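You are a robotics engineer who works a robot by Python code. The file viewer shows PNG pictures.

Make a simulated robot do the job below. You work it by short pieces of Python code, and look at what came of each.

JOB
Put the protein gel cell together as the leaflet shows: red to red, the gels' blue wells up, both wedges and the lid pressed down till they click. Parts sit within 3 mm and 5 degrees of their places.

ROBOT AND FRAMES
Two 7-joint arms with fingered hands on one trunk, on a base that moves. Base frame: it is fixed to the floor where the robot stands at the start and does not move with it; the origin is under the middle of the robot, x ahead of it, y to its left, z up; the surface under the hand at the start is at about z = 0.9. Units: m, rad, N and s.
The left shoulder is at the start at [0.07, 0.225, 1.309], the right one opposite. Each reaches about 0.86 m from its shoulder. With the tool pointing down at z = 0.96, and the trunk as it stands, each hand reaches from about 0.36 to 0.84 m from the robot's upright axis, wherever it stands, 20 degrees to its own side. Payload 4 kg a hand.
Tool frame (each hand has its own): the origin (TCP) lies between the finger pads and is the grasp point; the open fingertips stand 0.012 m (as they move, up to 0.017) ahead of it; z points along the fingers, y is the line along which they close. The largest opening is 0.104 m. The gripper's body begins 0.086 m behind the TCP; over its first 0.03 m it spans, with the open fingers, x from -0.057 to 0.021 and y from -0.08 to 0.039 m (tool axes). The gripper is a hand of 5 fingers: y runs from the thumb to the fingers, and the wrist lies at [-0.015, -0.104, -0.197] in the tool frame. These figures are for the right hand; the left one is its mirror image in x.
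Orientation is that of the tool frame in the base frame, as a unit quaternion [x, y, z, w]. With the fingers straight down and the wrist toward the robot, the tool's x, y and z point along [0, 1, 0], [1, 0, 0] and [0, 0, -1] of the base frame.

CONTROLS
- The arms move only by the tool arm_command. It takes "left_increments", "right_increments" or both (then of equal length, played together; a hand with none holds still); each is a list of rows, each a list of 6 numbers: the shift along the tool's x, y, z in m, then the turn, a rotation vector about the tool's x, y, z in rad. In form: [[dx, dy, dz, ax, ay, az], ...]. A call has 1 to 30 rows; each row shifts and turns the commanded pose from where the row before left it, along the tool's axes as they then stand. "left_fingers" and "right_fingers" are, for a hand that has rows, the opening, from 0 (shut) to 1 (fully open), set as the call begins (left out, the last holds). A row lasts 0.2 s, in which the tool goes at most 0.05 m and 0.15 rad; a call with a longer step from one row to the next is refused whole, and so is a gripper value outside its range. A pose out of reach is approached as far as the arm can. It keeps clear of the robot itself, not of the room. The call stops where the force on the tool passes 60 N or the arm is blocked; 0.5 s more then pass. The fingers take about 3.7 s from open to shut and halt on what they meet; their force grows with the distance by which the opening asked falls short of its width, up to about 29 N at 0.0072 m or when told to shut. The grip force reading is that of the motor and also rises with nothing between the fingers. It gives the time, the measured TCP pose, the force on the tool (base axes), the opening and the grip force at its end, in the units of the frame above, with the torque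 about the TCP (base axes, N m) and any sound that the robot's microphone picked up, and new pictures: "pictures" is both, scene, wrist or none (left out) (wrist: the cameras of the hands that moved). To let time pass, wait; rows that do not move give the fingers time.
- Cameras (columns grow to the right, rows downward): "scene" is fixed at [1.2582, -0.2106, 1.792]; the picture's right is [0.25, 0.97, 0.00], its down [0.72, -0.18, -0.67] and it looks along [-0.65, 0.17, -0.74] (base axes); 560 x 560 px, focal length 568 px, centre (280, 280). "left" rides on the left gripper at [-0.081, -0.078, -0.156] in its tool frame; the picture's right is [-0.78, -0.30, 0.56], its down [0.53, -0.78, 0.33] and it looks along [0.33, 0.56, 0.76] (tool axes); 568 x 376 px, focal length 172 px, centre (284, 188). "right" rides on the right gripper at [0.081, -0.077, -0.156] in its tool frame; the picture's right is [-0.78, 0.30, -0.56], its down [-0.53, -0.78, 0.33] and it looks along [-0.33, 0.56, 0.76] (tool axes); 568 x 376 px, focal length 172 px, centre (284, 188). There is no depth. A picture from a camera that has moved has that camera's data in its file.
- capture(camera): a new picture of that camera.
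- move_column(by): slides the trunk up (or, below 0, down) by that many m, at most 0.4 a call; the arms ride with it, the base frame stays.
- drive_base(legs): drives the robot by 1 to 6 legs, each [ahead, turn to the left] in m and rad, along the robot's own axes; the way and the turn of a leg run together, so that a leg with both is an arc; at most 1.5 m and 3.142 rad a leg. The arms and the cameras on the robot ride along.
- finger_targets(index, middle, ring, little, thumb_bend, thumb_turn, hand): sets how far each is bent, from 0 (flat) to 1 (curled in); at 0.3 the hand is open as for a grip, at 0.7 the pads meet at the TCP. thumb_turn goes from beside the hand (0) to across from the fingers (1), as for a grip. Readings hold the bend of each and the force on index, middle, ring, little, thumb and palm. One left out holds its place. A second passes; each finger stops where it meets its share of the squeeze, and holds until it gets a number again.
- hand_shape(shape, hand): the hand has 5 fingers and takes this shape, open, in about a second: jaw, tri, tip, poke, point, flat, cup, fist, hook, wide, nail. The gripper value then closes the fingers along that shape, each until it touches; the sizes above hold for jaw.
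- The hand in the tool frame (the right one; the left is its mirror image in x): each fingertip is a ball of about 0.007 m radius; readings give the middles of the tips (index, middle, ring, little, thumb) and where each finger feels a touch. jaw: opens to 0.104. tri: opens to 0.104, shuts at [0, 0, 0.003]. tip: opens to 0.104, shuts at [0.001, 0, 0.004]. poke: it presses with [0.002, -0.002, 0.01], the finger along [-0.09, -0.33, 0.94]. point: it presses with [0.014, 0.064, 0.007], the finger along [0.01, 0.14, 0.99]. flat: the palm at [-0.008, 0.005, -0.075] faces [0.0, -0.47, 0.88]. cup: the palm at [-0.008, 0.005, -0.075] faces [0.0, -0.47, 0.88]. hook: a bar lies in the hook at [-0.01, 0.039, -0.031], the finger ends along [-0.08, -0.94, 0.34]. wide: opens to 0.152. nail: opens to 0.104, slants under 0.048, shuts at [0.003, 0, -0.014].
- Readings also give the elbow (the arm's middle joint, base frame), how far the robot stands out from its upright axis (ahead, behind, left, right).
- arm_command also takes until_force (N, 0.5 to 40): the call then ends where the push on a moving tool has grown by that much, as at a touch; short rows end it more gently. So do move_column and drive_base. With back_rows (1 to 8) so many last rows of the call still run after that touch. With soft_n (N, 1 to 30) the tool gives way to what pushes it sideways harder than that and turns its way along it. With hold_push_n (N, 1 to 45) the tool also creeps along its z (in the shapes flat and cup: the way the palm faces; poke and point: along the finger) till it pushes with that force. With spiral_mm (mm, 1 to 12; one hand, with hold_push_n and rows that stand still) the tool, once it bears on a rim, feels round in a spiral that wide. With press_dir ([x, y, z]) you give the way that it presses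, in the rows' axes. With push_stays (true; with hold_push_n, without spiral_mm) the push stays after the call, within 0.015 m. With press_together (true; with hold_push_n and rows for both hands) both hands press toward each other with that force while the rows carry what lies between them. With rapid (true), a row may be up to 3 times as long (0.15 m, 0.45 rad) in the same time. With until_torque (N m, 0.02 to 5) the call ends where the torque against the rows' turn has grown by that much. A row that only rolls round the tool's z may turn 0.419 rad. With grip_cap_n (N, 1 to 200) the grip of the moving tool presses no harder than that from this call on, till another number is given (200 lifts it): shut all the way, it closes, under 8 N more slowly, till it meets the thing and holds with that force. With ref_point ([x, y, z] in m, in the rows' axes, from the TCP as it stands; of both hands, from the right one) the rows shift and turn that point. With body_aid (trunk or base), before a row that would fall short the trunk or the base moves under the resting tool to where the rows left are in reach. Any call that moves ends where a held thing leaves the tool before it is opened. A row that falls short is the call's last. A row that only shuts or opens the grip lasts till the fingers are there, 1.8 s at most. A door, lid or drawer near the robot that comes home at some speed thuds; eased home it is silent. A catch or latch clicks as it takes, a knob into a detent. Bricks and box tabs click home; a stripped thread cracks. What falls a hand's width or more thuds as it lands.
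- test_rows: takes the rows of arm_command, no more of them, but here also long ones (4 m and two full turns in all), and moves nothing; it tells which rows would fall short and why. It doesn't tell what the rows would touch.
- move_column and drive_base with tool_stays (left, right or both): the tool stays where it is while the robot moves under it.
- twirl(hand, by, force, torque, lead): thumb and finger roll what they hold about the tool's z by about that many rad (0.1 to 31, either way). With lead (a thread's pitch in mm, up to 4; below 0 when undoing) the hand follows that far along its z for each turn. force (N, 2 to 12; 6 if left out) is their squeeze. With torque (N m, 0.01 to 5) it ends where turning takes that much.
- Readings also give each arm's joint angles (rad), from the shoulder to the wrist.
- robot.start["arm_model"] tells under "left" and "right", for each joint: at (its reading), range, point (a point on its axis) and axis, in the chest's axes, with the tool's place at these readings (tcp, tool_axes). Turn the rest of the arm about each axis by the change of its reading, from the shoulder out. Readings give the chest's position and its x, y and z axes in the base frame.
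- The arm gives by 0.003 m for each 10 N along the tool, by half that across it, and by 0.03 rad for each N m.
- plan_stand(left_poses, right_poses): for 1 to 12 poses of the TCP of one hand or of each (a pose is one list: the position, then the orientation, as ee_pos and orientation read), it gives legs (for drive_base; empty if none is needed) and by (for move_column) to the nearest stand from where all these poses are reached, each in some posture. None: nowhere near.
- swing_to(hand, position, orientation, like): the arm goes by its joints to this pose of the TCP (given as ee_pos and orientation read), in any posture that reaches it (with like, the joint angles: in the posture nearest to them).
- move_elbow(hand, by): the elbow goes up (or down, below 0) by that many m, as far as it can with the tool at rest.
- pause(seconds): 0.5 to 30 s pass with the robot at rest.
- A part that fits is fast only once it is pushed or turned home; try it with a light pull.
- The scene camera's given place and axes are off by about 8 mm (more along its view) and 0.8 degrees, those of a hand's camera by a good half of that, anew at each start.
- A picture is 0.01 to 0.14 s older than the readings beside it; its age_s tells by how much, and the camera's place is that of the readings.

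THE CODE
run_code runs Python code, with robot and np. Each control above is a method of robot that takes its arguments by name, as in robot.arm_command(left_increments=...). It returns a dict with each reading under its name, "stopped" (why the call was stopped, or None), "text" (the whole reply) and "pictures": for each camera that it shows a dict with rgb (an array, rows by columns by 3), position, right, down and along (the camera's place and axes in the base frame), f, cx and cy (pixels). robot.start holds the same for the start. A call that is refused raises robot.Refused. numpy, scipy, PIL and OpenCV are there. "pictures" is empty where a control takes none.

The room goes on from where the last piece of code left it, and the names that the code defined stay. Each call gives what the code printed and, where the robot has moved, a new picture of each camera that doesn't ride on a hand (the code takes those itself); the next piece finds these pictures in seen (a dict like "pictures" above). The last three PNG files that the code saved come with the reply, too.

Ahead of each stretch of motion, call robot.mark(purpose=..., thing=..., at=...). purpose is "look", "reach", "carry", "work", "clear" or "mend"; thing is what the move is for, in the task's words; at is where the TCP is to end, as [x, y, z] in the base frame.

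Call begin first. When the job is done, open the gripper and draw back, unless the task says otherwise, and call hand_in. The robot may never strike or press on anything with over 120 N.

Request:
begin()

```text
The code runs in /workdir/runs/start0.
time_s: 0.0
left_ee_pos: [0.5453, 0.2718, 1.1887]
left_orientation: [0.707, 0.707, 0.0, 0.001]
left_force: [-0.3, 0.2, 0.9]
left_moment: [-0.02, -0.01, 0.01]
left_gripper_width: 0.1038
left_gripper_force: 0.0
left_shape: jaw
left_bend: [0.3, 0.3, 0.3, 0.3, 0.3, 0.97]
left_finger forces: [0.1, 0.1, 0.0, 0.1, 0.1, 0.0]
left_fingertips: [[-0.0056, 0.0583, 0.0027], [0.0108, 0.0593, 0.0038], [0.0285, 0.0592, 0.0001], [0.043, 0.0572, -0.0185], [-0.0002, -0.0585, 0.0018]]
left_joint angles: [1.114, 0.949, -0.724, 1.979, 1.007, -1.646, 0.747]
left_elbow: [0.2585, 0.4851, 1.234]
right_ee_pos: [0.4821, -0.1629, 1.1648]
right_orientation: [0.708, 0.707, 0.0, 0.0]
right_force: [0.6, -0.4, 1.3]
right_moment: [0.02, -0.02, 0.04]
right_gripper_width: 0.1038
right_gripper_force: 0.0
right_shape: jaw
right_bend: [0.3, 0.3, 0.3, 0.3, 0.3, 0.97]
right_finger forces: [0.1, 0.0, 0.0, 0.1, 0.1, 0.0]
right_fingertips: [[0.0061, 0.0588, 0.0027], [-0.0115, 0.0591, 0.0039], [-0.0277, 0.0587, 0.0], [-0.0425, 0.057, -0.0186], [-0.0001, -0.0591, 0.002]]
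right_joint angles: [1.901, 0.904, -1.747, 2.238, 1.147, -1.368, 1.396]
right_elbow: [0.2786, -0.4722, 1.3748]
trunk travel left (down, up): [-0.804, 0.136]
robot x, y, heading: [-0.0005, -0.0014, 0.0]
stands out: [0.623, 0.27, 0.566, 0.54]
chest position: [0.0007, 0.0009, 1.308]
chest axes: [[1.0, 0.0, -0.0002], [0.0, 1.0, 0.0], [0.0002, 0.0, 1.0]]
at 0 s; pictures: scene
```

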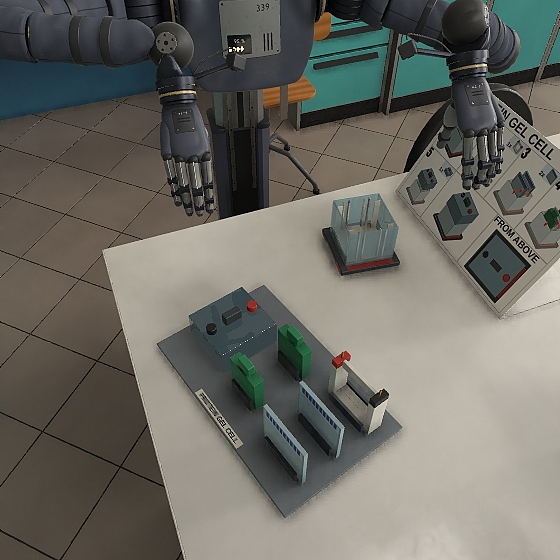

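```python
from PIL import Image
import json
print(robot.start.keys())
def show(p,name,scale=2,box=None):
    im=Image.fromarray(np.array(p['rgb']).astype(np.uint8))
    if box: im=im.crop(box)
    im=im.resize((int(im.width*scale),int(im.height*scale)),Image.LANCZOS)
    im.save(name)
P={}
for c in ['scene','left','right']:
    r=robot.capture(camera=c)
    P[c]=r['pictures'][c]
    print({k:v for k,v in P[c].items() if k!='rgb'})
show(P['scene'],'s.png',2)
show(P['left'],'l.png',2)
show(P['right'],'r.png',2)
print(robot.start['arm_model'])
```

```text
dict_keys(['stopped', 'text', 'time_s', 'left_ee_pos', 'left_orientation', 'left_force', 'left_moment', 'left_gripper_width', 'left_gripper_force', 'left_shape', 'left_bend', 'left_finger forces', 'left_fingertips', 'left_joint angles', 'left_elbow', 'right_ee_pos', 'right_orientation', 'right_force', 'right_moment', 'right_gripper_width', 'right_gripper_force', 'right_shape', 'right_bend', 'right_finger forces', 'right_fingertips', 'right_joint angles', 'right_elbow', 'trunk travel left (down, up)', 'robot x, y, heading', 'stands out', 'chest position', 'chest axes', 'pictures', 'arm_model'])
{'position': array([ 1.2582, -0.2106,  1.792 ]), 'right': array([0.2464, 0.9692, 0.    ]), 'down': array([ 0.7181, -0.1825, -0.6716]), 'along': array([-0.6509,  0.1655, -0.7409]), 'f': 568.4, 'cx': 280.0, 'cy': 280.0, 'age_s': 0.063}
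{'position': array([0.4691, 0.1908, 1.3447]), 'right': array([-0.2969, -0.7763, -0.5561]), 'down': array([-0.7775,  0.5346, -0.3314]), 'along': array([ 0.5545,  0.3339, -0.7623]), 'f': 172.0, 'cx': 284.0, 'cy': 188.0, 'age_s': 0.047}
{'position': array([ 0.4061, -0.0836,  1.3208]), 'right': array([ 0.2983, -0.7752,  0.5568]), 'down': array([-0.7769, -0.5361, -0.3301]), 'along': array([ 0.5545, -0.3341, -0.7622]), 'f': 172.0, 'cx': 284.0, 'cy': 188.0, 'age_s': 0.03}
{'left': {'at': [1.11387, 0.94981, -0.72484, 1.97955, 1.00618, -1.64567, 0.74665], 'range': [[-1.15192, 2.96706], [-0.40143, 2.56563], [-2.56563, 2.56563], [0.03491, 2.51327], [-2.86234, 2.86234], [-2.00713, 2.00713], [-3.00197, 3.00197]], 'point': [[0.0698, 0.155, 0.0001], [0.0698, 0.225, 0.0001], [0.1215, 0.3055, -0.0253], [0.2584, 0.4856, -0.0759], [0.3279, 0.4303, -0.0275], [0.4416, 0.2875, 0.0779], [0.4748, 0.2875, 0.034]], 'axis': [[0.0, -1.0, 0.0], [0.441, 0.0, 0.8975], [-0.5222, -0.8133, 0.2566], [0.2541, -0.4356, -0.8635], [-0.5394, 0.6773, -0.5003], [-0.5423, -0.734, -0.4089], [-0.602, -0.0001, 0.7985]], 'slides': [False, False, False, False, False, False, False], 'tcp': [0.5461, 0.2726, -0.1193], 'tool_axes': [[0.0, 1.0, 0.0001], [1.0, 0.0, 0.0003], [0.0003, 0.0001, -1.0]]}, 'right': {'at': [1.90049, 0.90391, -1.74777, 2.23838, 1.14633, -1.36834, 1.39591], 'range': [[-1.15192, 2.96706], [-0.40143, 2.56563], [-2.56563, 2.56563], [0.03491, 2.51327], [-2.86234, 2.86234], [-2.00713, 2.00713], [-3.00197, 3.00197]], 'point': [[0.0698, -0.155, 0.0001], [0.0698, -0.225, 0.0001], [0.1277, -0.3028, 0.0199], [0.2787, -0.4722, 0.0679], [0.3231, -0.3813, 0.0663], [0.3773, -0.1779, 0.0541], [0.4104, -0.1779, 0.0101]], 'axis': [[0.0, -1.0, 0.0], [0.3239, 0.0, -0.9461], [0.5852, -0.7858, 0.2003], [-0.188, 0.1088, 0.9761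], [0.2572, 0.9646, -0.058], [0.7864, -0.174, 0.5927], [0.6019, 0.0, -0.7986]], 'slides': [False, False, False, False, False, False, False], 'tcp': [0.4818, -0.1629, -0.1432], 'tool_axes': [[0.0, 1.0, 0.0001], [1.0, 0.0, 0.0001], [0.0001, 0.0001, -1.0]]}}
at 0 s; pictures: s.png, l.png, r.png
```

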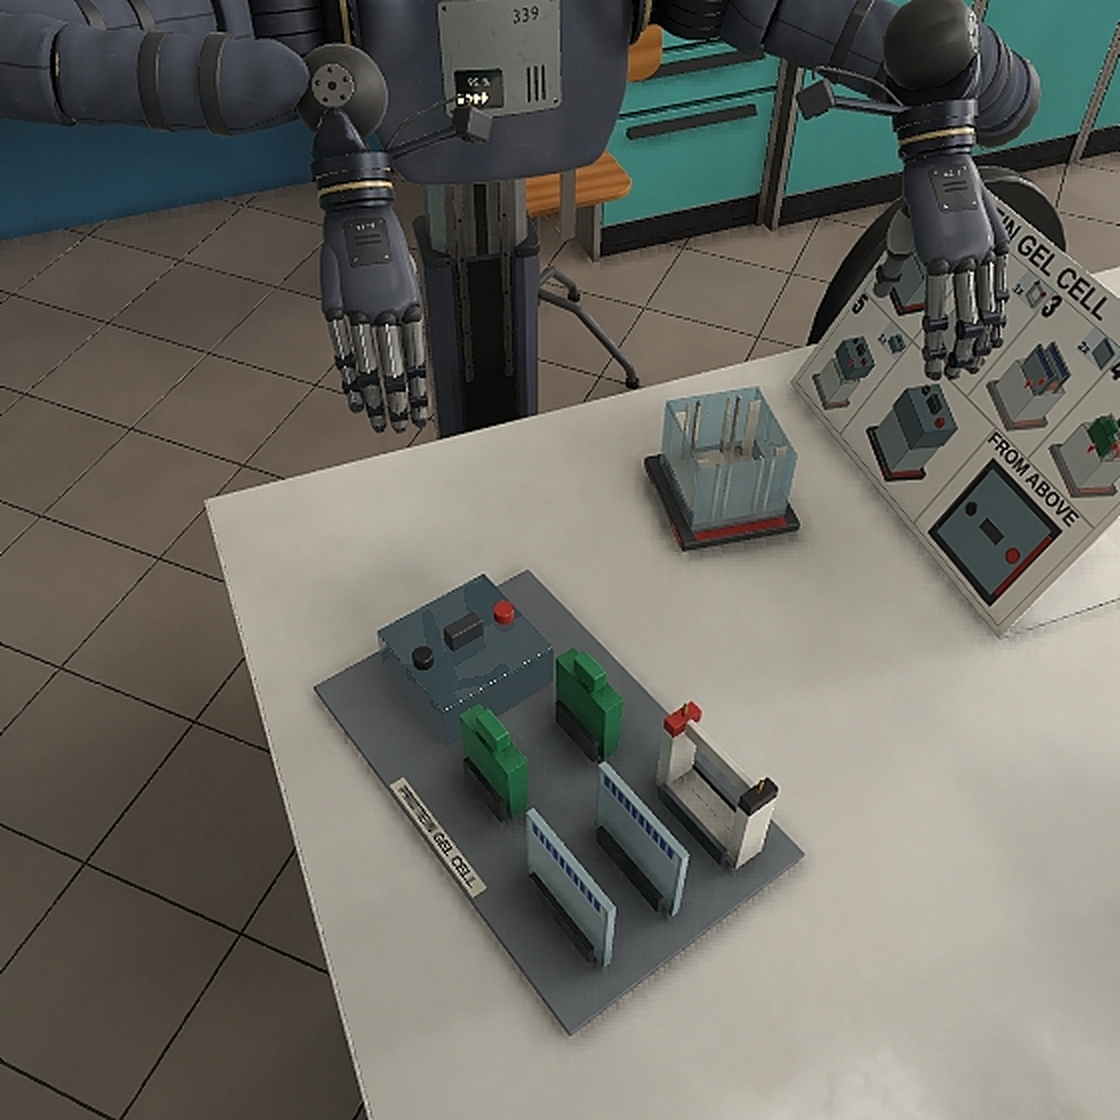

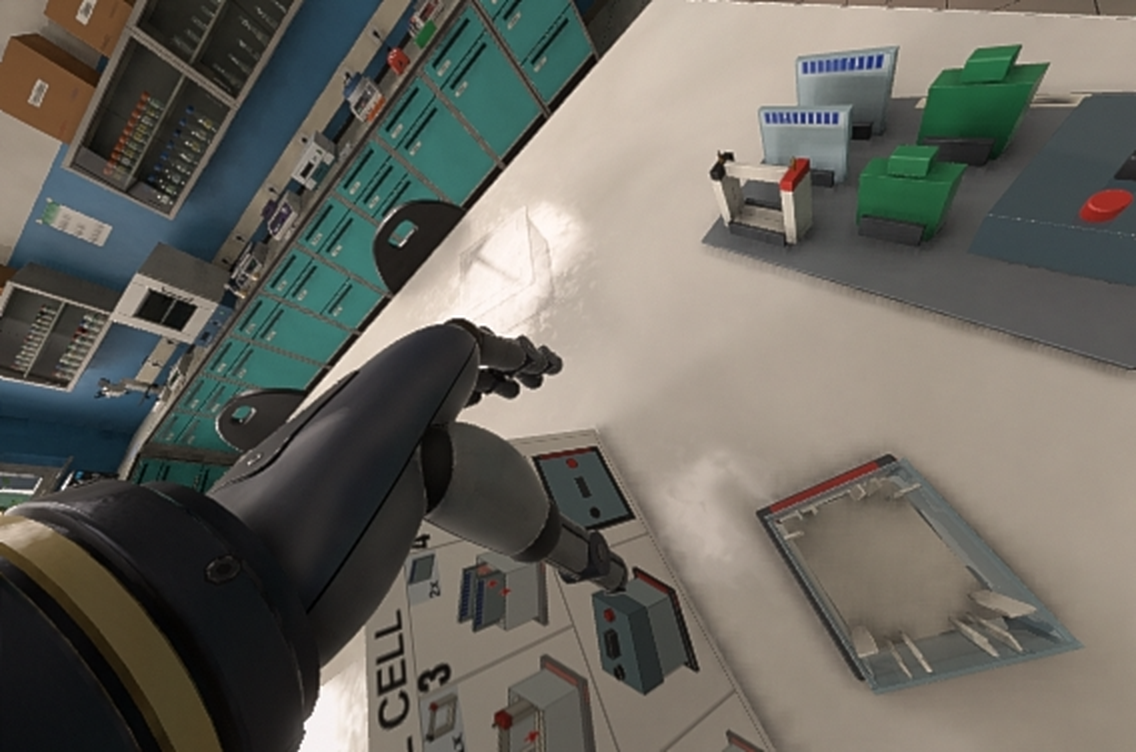

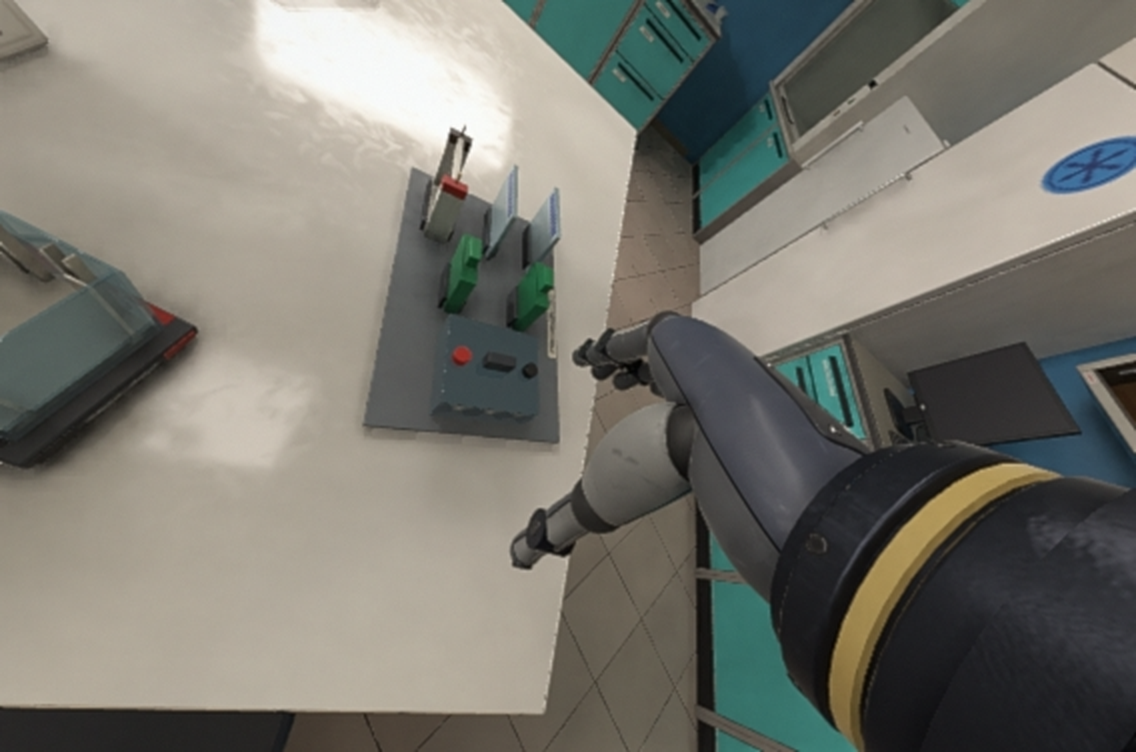

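```python
show(P['scene'],'a.png',6,(390,70,560,330))
show(P['scene'],'b.png',8,(305,180,415,290))
show(P['scene'],'c.png',4.5,(150,275,410,525))
```

```text
at 0 s; pictures: a.png, b.png, c.png
```

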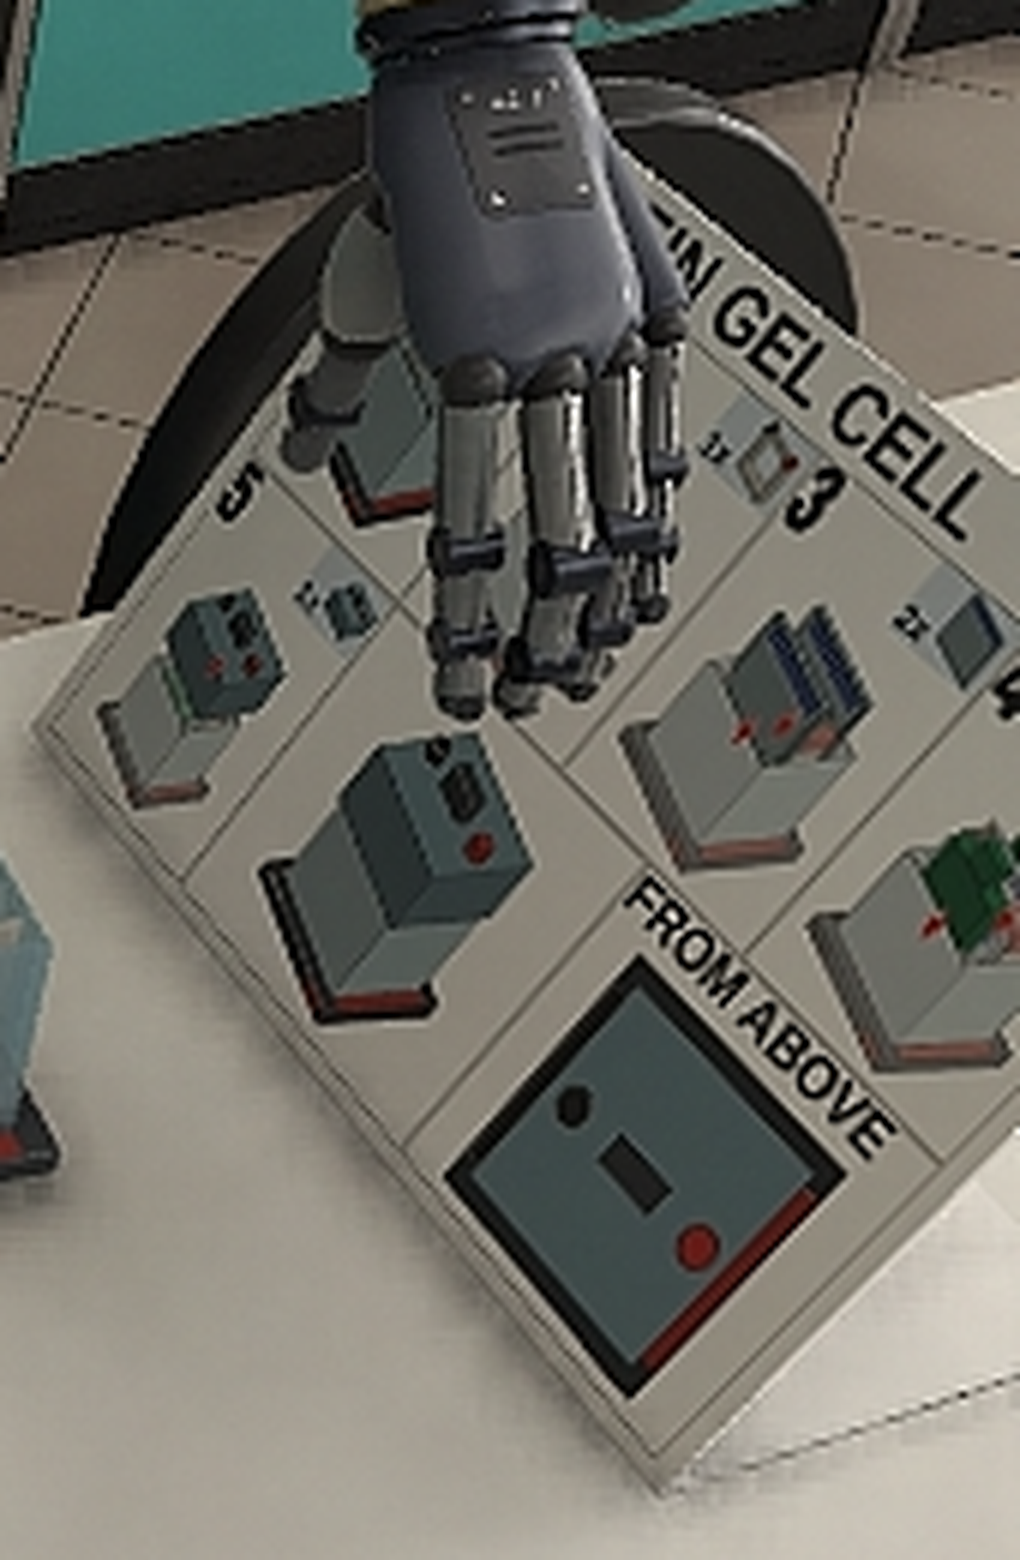

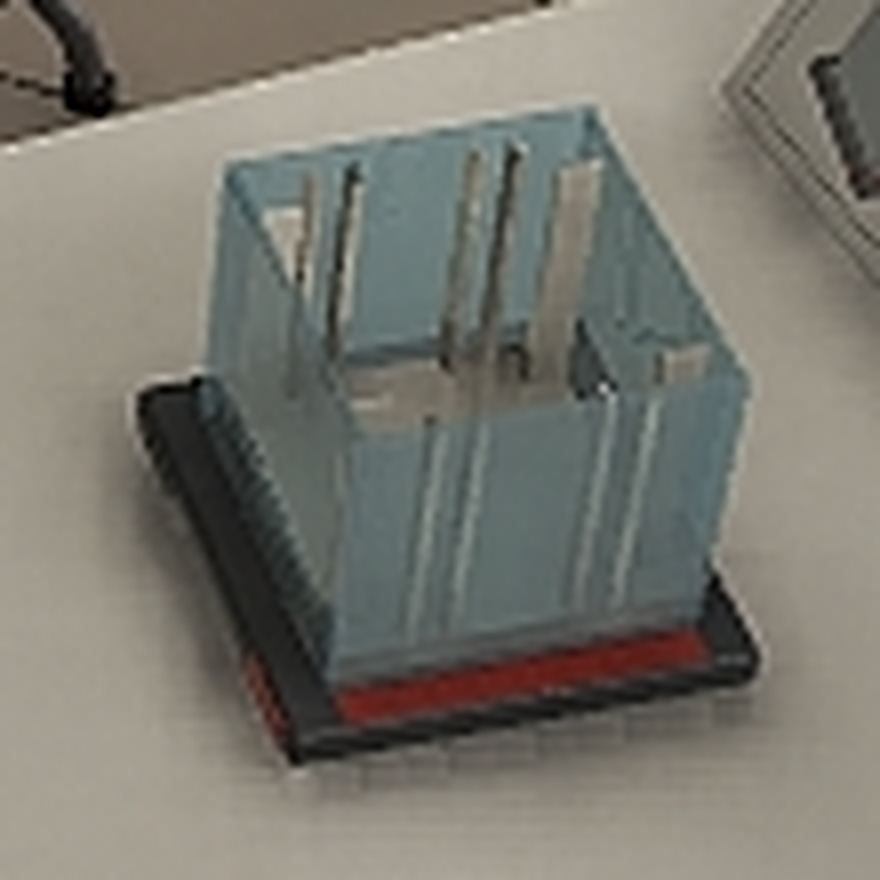

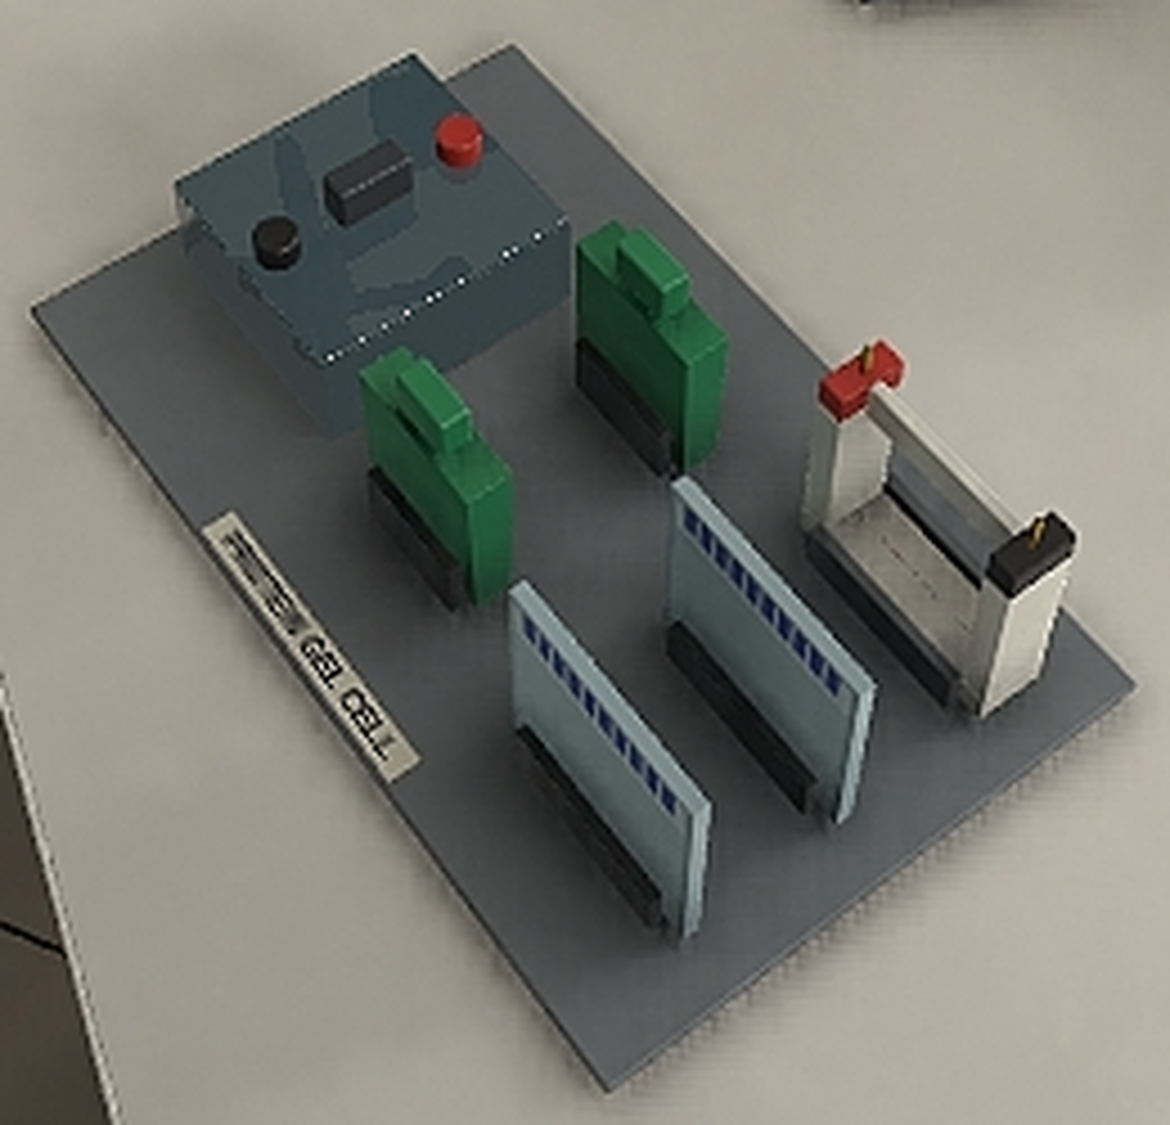

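```python
show(P['left'],'a.png',7,(370,215,550,355))
show(P['left'],'b.png',5.5,(340,10,568,195))
show(P['left'],'c.png',6,(175,205,400,376))
```

```text
at 0 s; pictures: a.png, b.png, c.png
```

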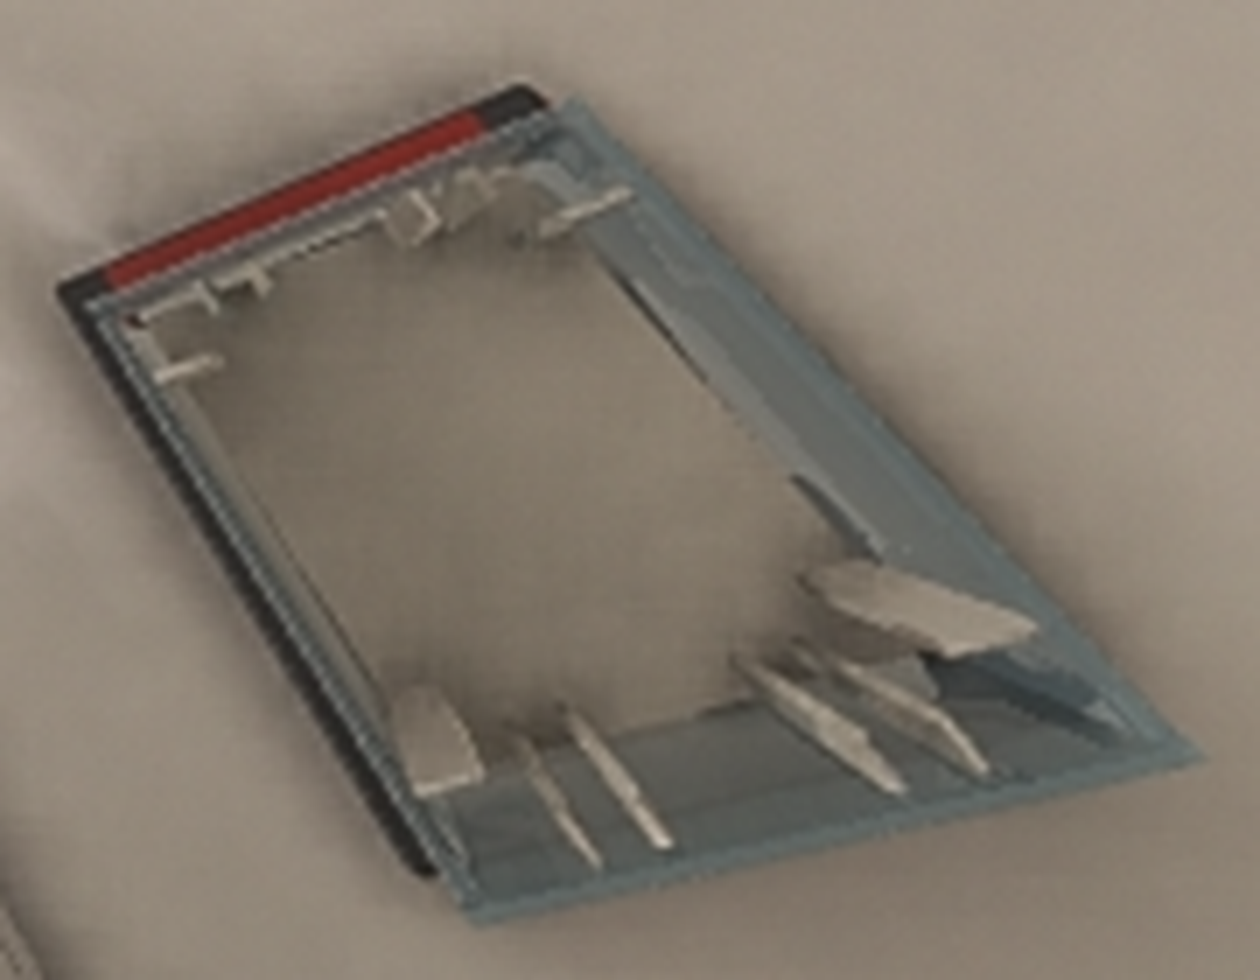

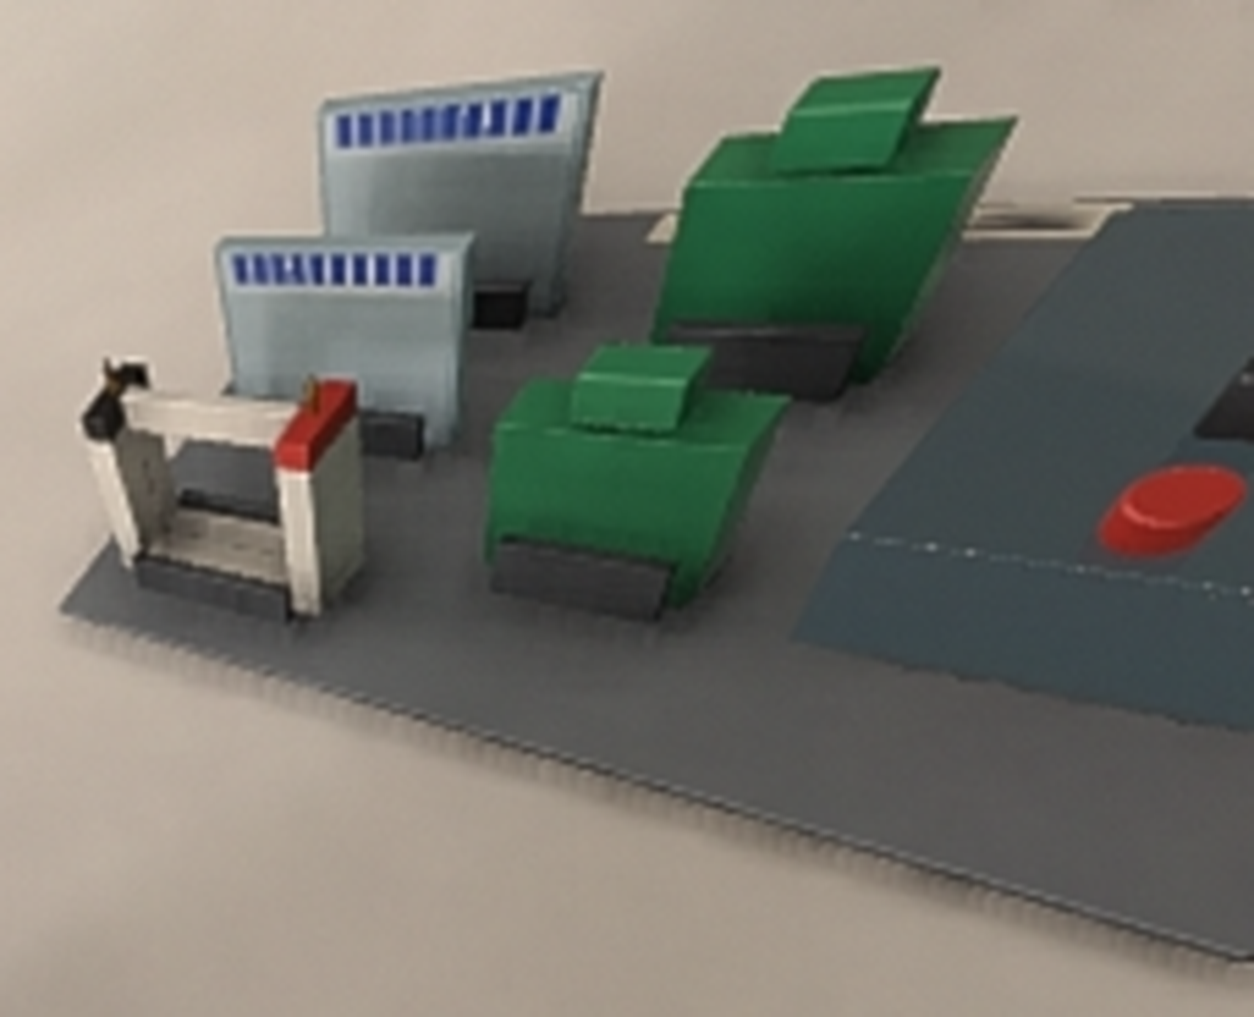

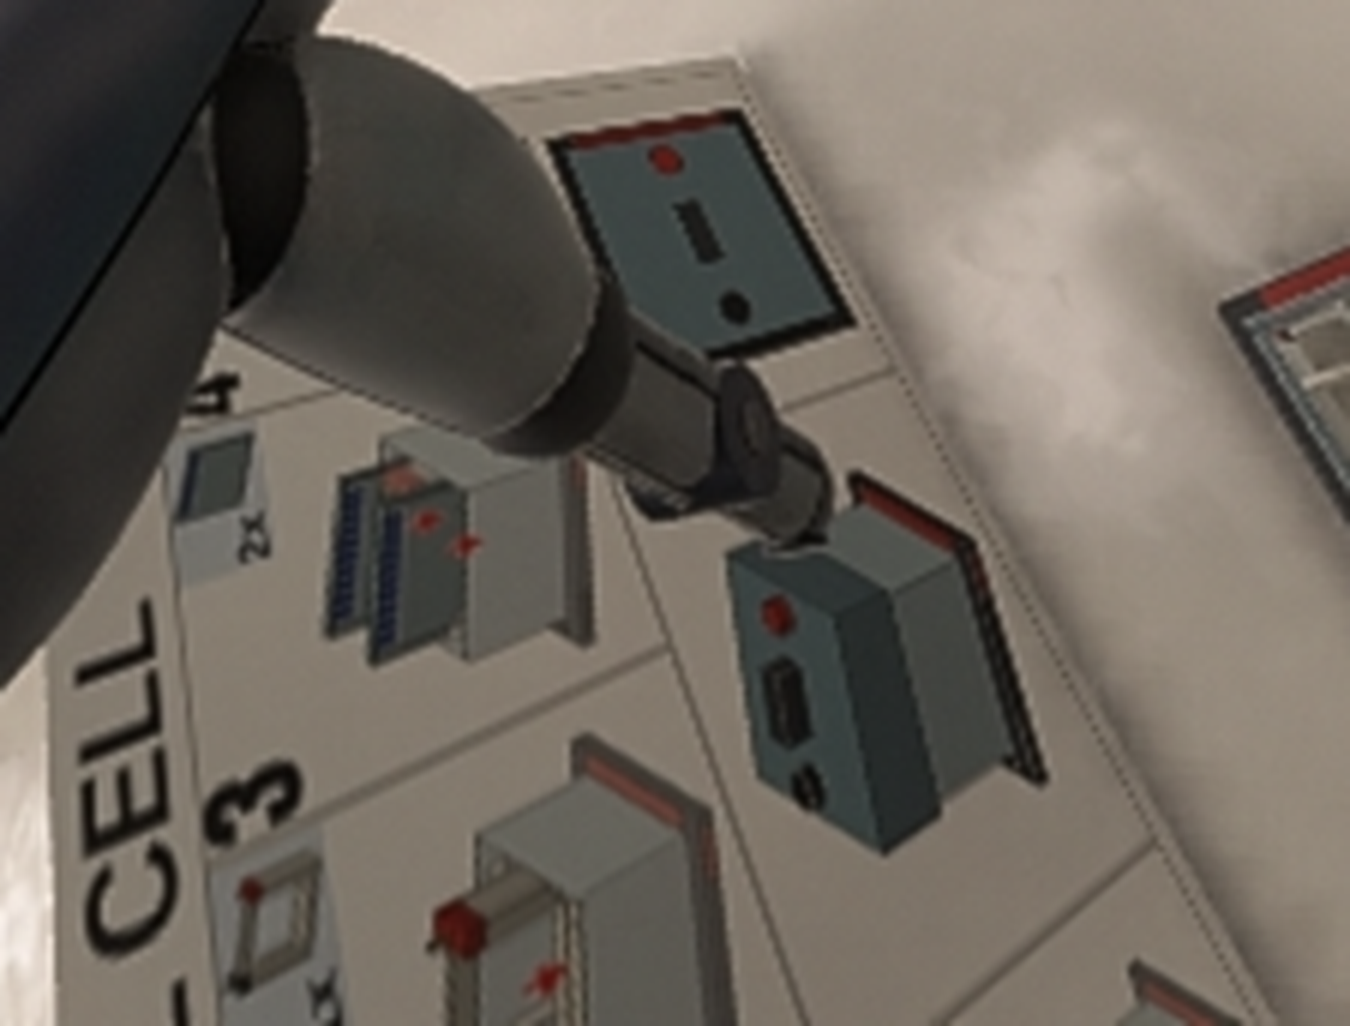

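```python
show(P['right'],'a.png',7,(170,55,300,230))
show(P['right'],'b.png',7,(0,95,110,240))
```

```text
at 0 s; pictures: a.png, b.png
```

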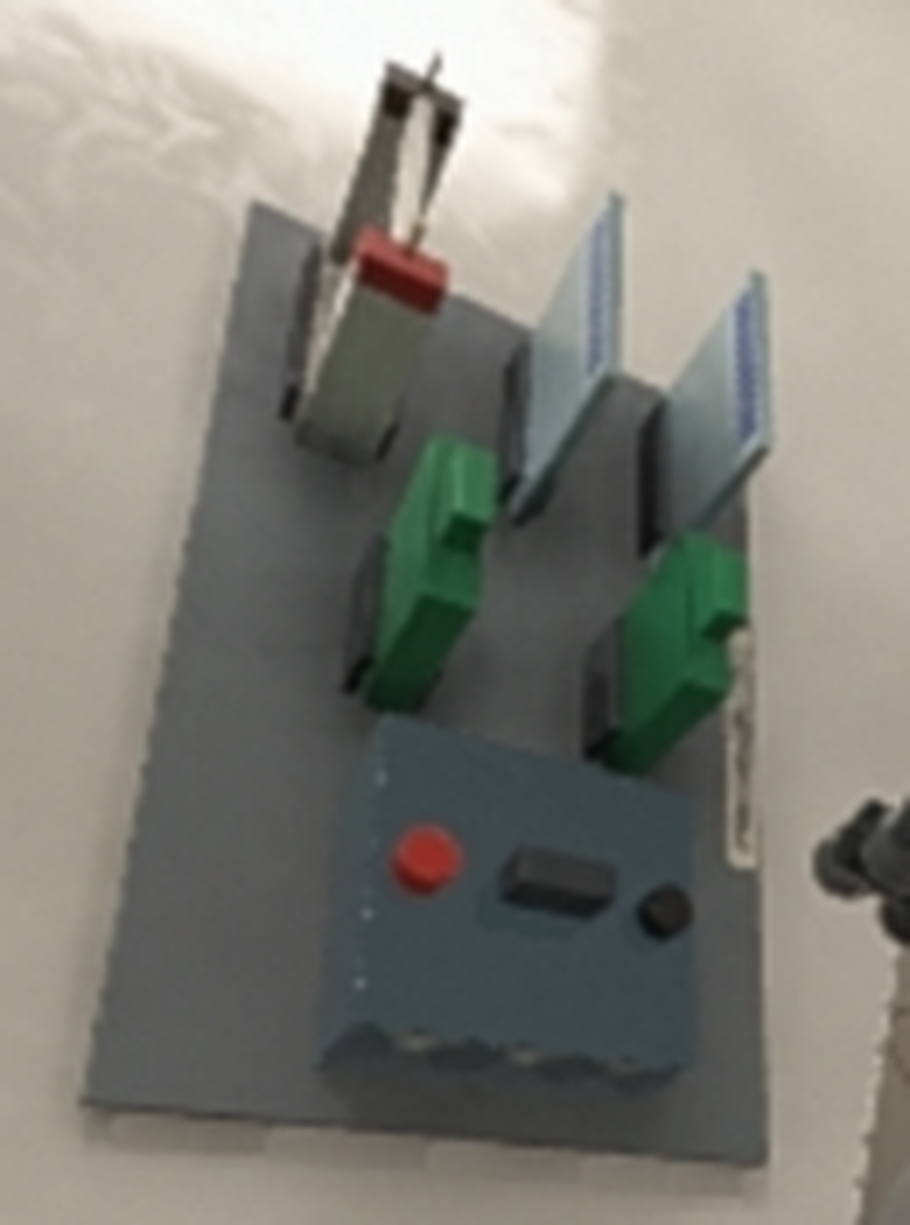

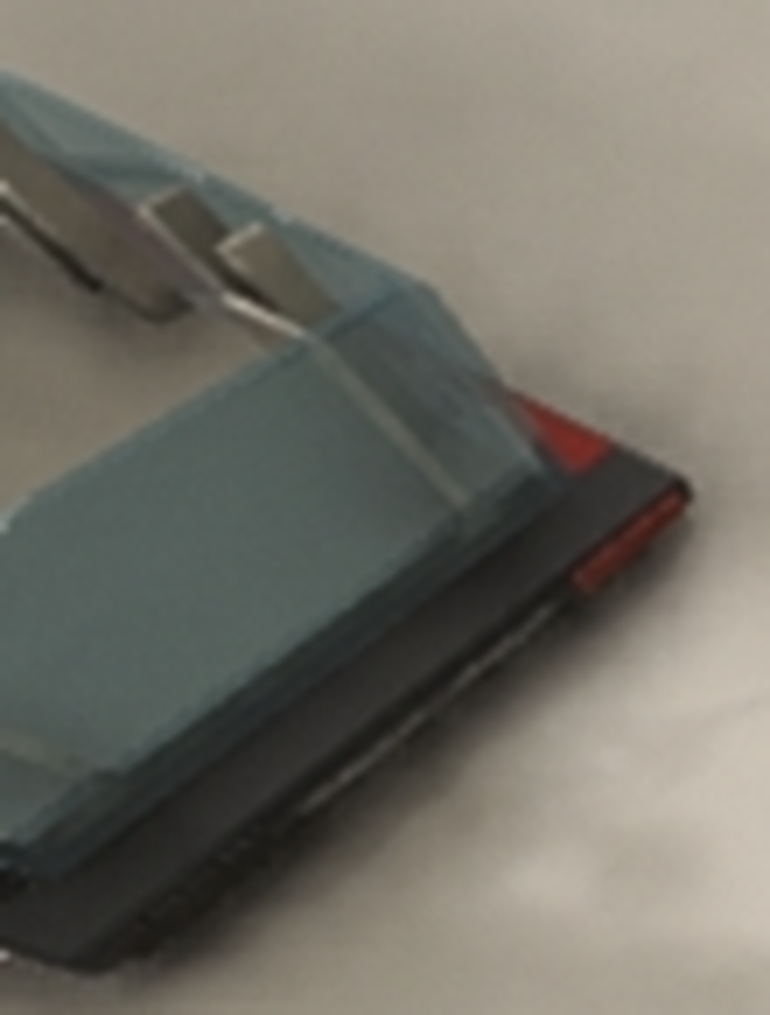

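```python
from scipy.spatial.transform import Rotation as Rot
from scipy.optimize import least_squares
import cv2, pickle
np.set_printoptions(precision=4,suppress=True,linewidth=150)
P0=dict(P)
def ray(p,u,v):
    d=np.array(p['along'])+np.array(p['right'])*(u-p['cx'])/p['f']+np.array(p['down'])*(v-p['cy'])/p['f']
    return np.array(p['position']),d/np.linalg.norm(d)
def onz(p,u,v,z):
    o,d=ray(p,u,v); return o+d*(z-o[2])/d[2]
def proj(p,X):
    X=np.atleast_2d(X)-p['position']; zz=X@p['along']
    return np.stack([p['cx']+p['f']*(X@p['right'])/zz,p['cy']+p['f']*(X@p['down'])/zz],-1)
def tri(obs):
    A=np.zeros((3,3));b=np.zeros(3)
    for p,(u,v) in obs:
        o,d=ray(p,u,v);M=np.eye(3)-np.outer(d,d);A+=M;b+=M@o
    X=np.linalg.solve(A,b)
    return X,[np.round(proj(p,X)[0]-np.array(uv),1) for p,uv in obs]
sc=lambda x,y:(P0['scene'],(150+x/4.5,275+y/4.5))
sb=lambda x,y:(P0['scene'],(305+x/8,180+y/8))
ra=lambda x,y:(P0['right'],(170+x/7,55+y/7))
rb=lambda x,y:(P0['right'],(0+x/7,95+y/7))
la=lambda x,y:(P0['left'],(370+x/7,215+y/7))
lb=lambda x,y:(P0['left'],(340+x/5.5,10+y/5.5))
C={'trayA':[sc(515,44),ra(82,1100),lb(1240,957)],
'trayB':[sc(32,311),ra(768,1160)],
'trayD':[sc(1136,683),ra(252,200),lb(62,607)],
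'redknob':[sc(459,133),ra(428,856),lb(1180,497)],
'blackknob':[sc(276,235),ra(667,912)],
'pinB':[sc(1041,518),ra(438,55),lb(107,360)],
'pinR':[sc(869,347),ra(425,215),lb(312,378)],
'lidFL':[sc(569,217),ra(383,715),lb(850,535)],
'g1near':[sc(680,480),ra(614,372),lb(470,235)],
'g1far':[sc(868,690),ra(617,195),lb(220,242)],
'g2near':[sc(518,585),ra(763,447),lb(598,74)],
'g2far':[sc(704,807),ra(758,272),lb(323,104)],
'tankFR':[sb(358,432),rb(425,283),la(575,97)],
'tankFL':[sb(750,375),la(85,305)],
'tankNR':[sb(224,163),la(1208,760)],
'tankNL':[sb(595,103),la(472,925)],
'baseFR':[sb(292,742),rb(688,482),la(527,82)],
'baseFL':[sb(762,655),la(55,287)],
}
for k,o in C.items(): print(k,*tri(o))
```

```text
trayA [ 0.4961 -0.0563  0.9178] [array([-3. ,  0.9]), array([-5.8, -0.2]), array([-0.6, -3.7])]
trayB [ 0.5952 -0.28    0.9237] [array([-0.4, -0.1]), array([-0.2, -0.2])]
trayD [0.8589 0.0982 0.9052] [array([-4.5,  1.5]), array([-2.5, -1.4]), array([-1. , -0.8])]
redknob [ 0.5926 -0.1     0.9812] [array([-2.7,  0.5]), array([-3.6, -0.5]), array([ 0.2, -3. ])]
blackknob [ 0.627  -0.1799  0.9835] [array([-1.8, -0.1]), array([-1. , -0.9])]
pinB [0.8481 0.0471 1.0263] [array([-4.9,  1.8]), array([-2.5, -2.6]), array([-0.6, -0.4])]
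pinR [0.7677 0.0123 1.0296] [array([-4.4,  1.4]), array([-3.4, -1.8]), array([-0.9, -1.6])]
lidFL [ 0.6358 -0.0652  0.9679] [array([-3.3,  0.5]), array([-3.4, -0.8]), array([-0.8, -2.1])]
g1near [ 0.7926 -0.063   1.011 ] [array([-3.3,  0.7]), array([-2.1, -1.2]), array([-0.2, -1. ])]
g1far [ 0.8846 -0.024   1.007 ] [array([-3.9,  1. ]), array([-1.9, -1.4]), array([-0.4, -0.7])]
g2near [ 0.8182 -0.126   1.0097] [array([-2.2,  0.3]), array([-1.2, -0.7]), array([-0. , -0.7])]
g2far [ 0.9106 -0.087   1.0075] [array([-3. ,  0.5]), array([-1.3, -0.8]), array([-0.3, -0.7])]
tankFR [0.4926 0.1176 1.0109] [array([-4.7,  3.3]), array([-16.7,  -5.1]), array([-1.5, -3.2])]
tankFL [0.4897 0.2265 1.0121] [array([-3. , -0.1]), array([-4.2, -0.2])]
tankNR [0.384  0.1226 1.0197] [array([-1.9, -1.1]), array([-8.1, -2.6])]
tankNL [0.3824 0.2249 1.0169] [array([-3. , -0.7]), array([-6.9, -2.4])]
baseFR [0.5059 0.1041 0.9186] [array([-4.3,  2. ]), array([-9.6, -2. ]), array([-1.8, -2.7])]
baseFL [0.502  0.2399 0.9191] [array([-3. , -0.1]), array([-3.4, -0.1])]
at 0 s; pictures: none, as the robot has not moved
```

```python
for uv in [(103,250),(405,173),(184,559)]: print('table',onz(P0['scene'],*uv,0.9))
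for uv in [(272.5,356.5),(0,353),(318,67)]: print('table r',onz(P0['right'],*uv,0.9))
for z in [0.2,0.3,0.4]:
    print(z,onz(P0['right'],147,357,z),onz(P0['right'],139,376,z))
im=P0['right']['rgb'][330:376,0:300].astype(float)
Image.fromarray(np.clip((im/255)**0.5*300,0,255).astype(np.uint8)).resize((1500,230),Image.LANCZOS).save('a.png')
show(P0['scene'],'b.png',4,(150,0,450,230))
def Rtool(yaw_deg,tilt_deg=0,roll_deg=0):
    a=np.radians(yaw_deg); y=np.array([np.cos(a),np.sin(a),0]); z=np.array([0,0,-1.]); x=np.cross(y,z)
    return Rot.from_matrix(np.stack([x,y,z],1))*Rot.from_rotvec([0,np.radians(tilt_deg),0])*Rot.from_rotvec([np.radians(roll_deg),0,0])
def pose(p,yaw,tilt=0): return [float(v) for v in p]+[float(v) for v in Rtool(yaw,tilt).as_quat()]
tk=[0.437,0.172,1.02];tk2=[0.437,0.172,1.14]
poses=[pose([0.808,0.03,1.0],-67),pose([0.808,0.03,1.12],-67),pose(tk,91.5),pose(tk2,91.5),pose([0.864,-0.106,1.0],-67),pose([0.864,-0.106,1.12],-67),pose(tk,-88.5),pose(tk2,-88.5),pose([0.61,-0.14,0.975],23),pose([0.72,-0.16,1.0],-67)]
for k in ['left_poses','right_poses']:
    r=robot.plan_stand(**{k:poses}); print(k,r['text'])
```

```text
table [ 0.2902 -0.3708  0.9   ]
table [0.1957 0.3889 0.9   ]
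table [ 0.9749 -0.2837  0.9   ]
table r [ 0.3212 -0.3862  0.9   ]
table r [0.2622 0.0073 0.9   ]
table r [ 1.5686 -0.194   0.9   ]
0.2 [ 0.0791 -0.2619  0.2   ] [ 0.0217 -0.2712  0.2   ]
0.3 [ 0.1082 -0.246   0.3   ] [ 0.056  -0.2545  0.3   ]
0.4 [ 0.1374 -0.2301  0.4   ] [ 0.0903 -0.2377  0.4   ]
left_poses legs: [[0.0, -0.983], [0.2704, 0.0], [0.0, -0.065]]
by: 0.1
right_poses legs: [[0.0, -0.785], [0.1061, 0.0], [0.0, 1.833]]
by: 0.0
at 0 s; pictures: scene, a.png, b.png
```

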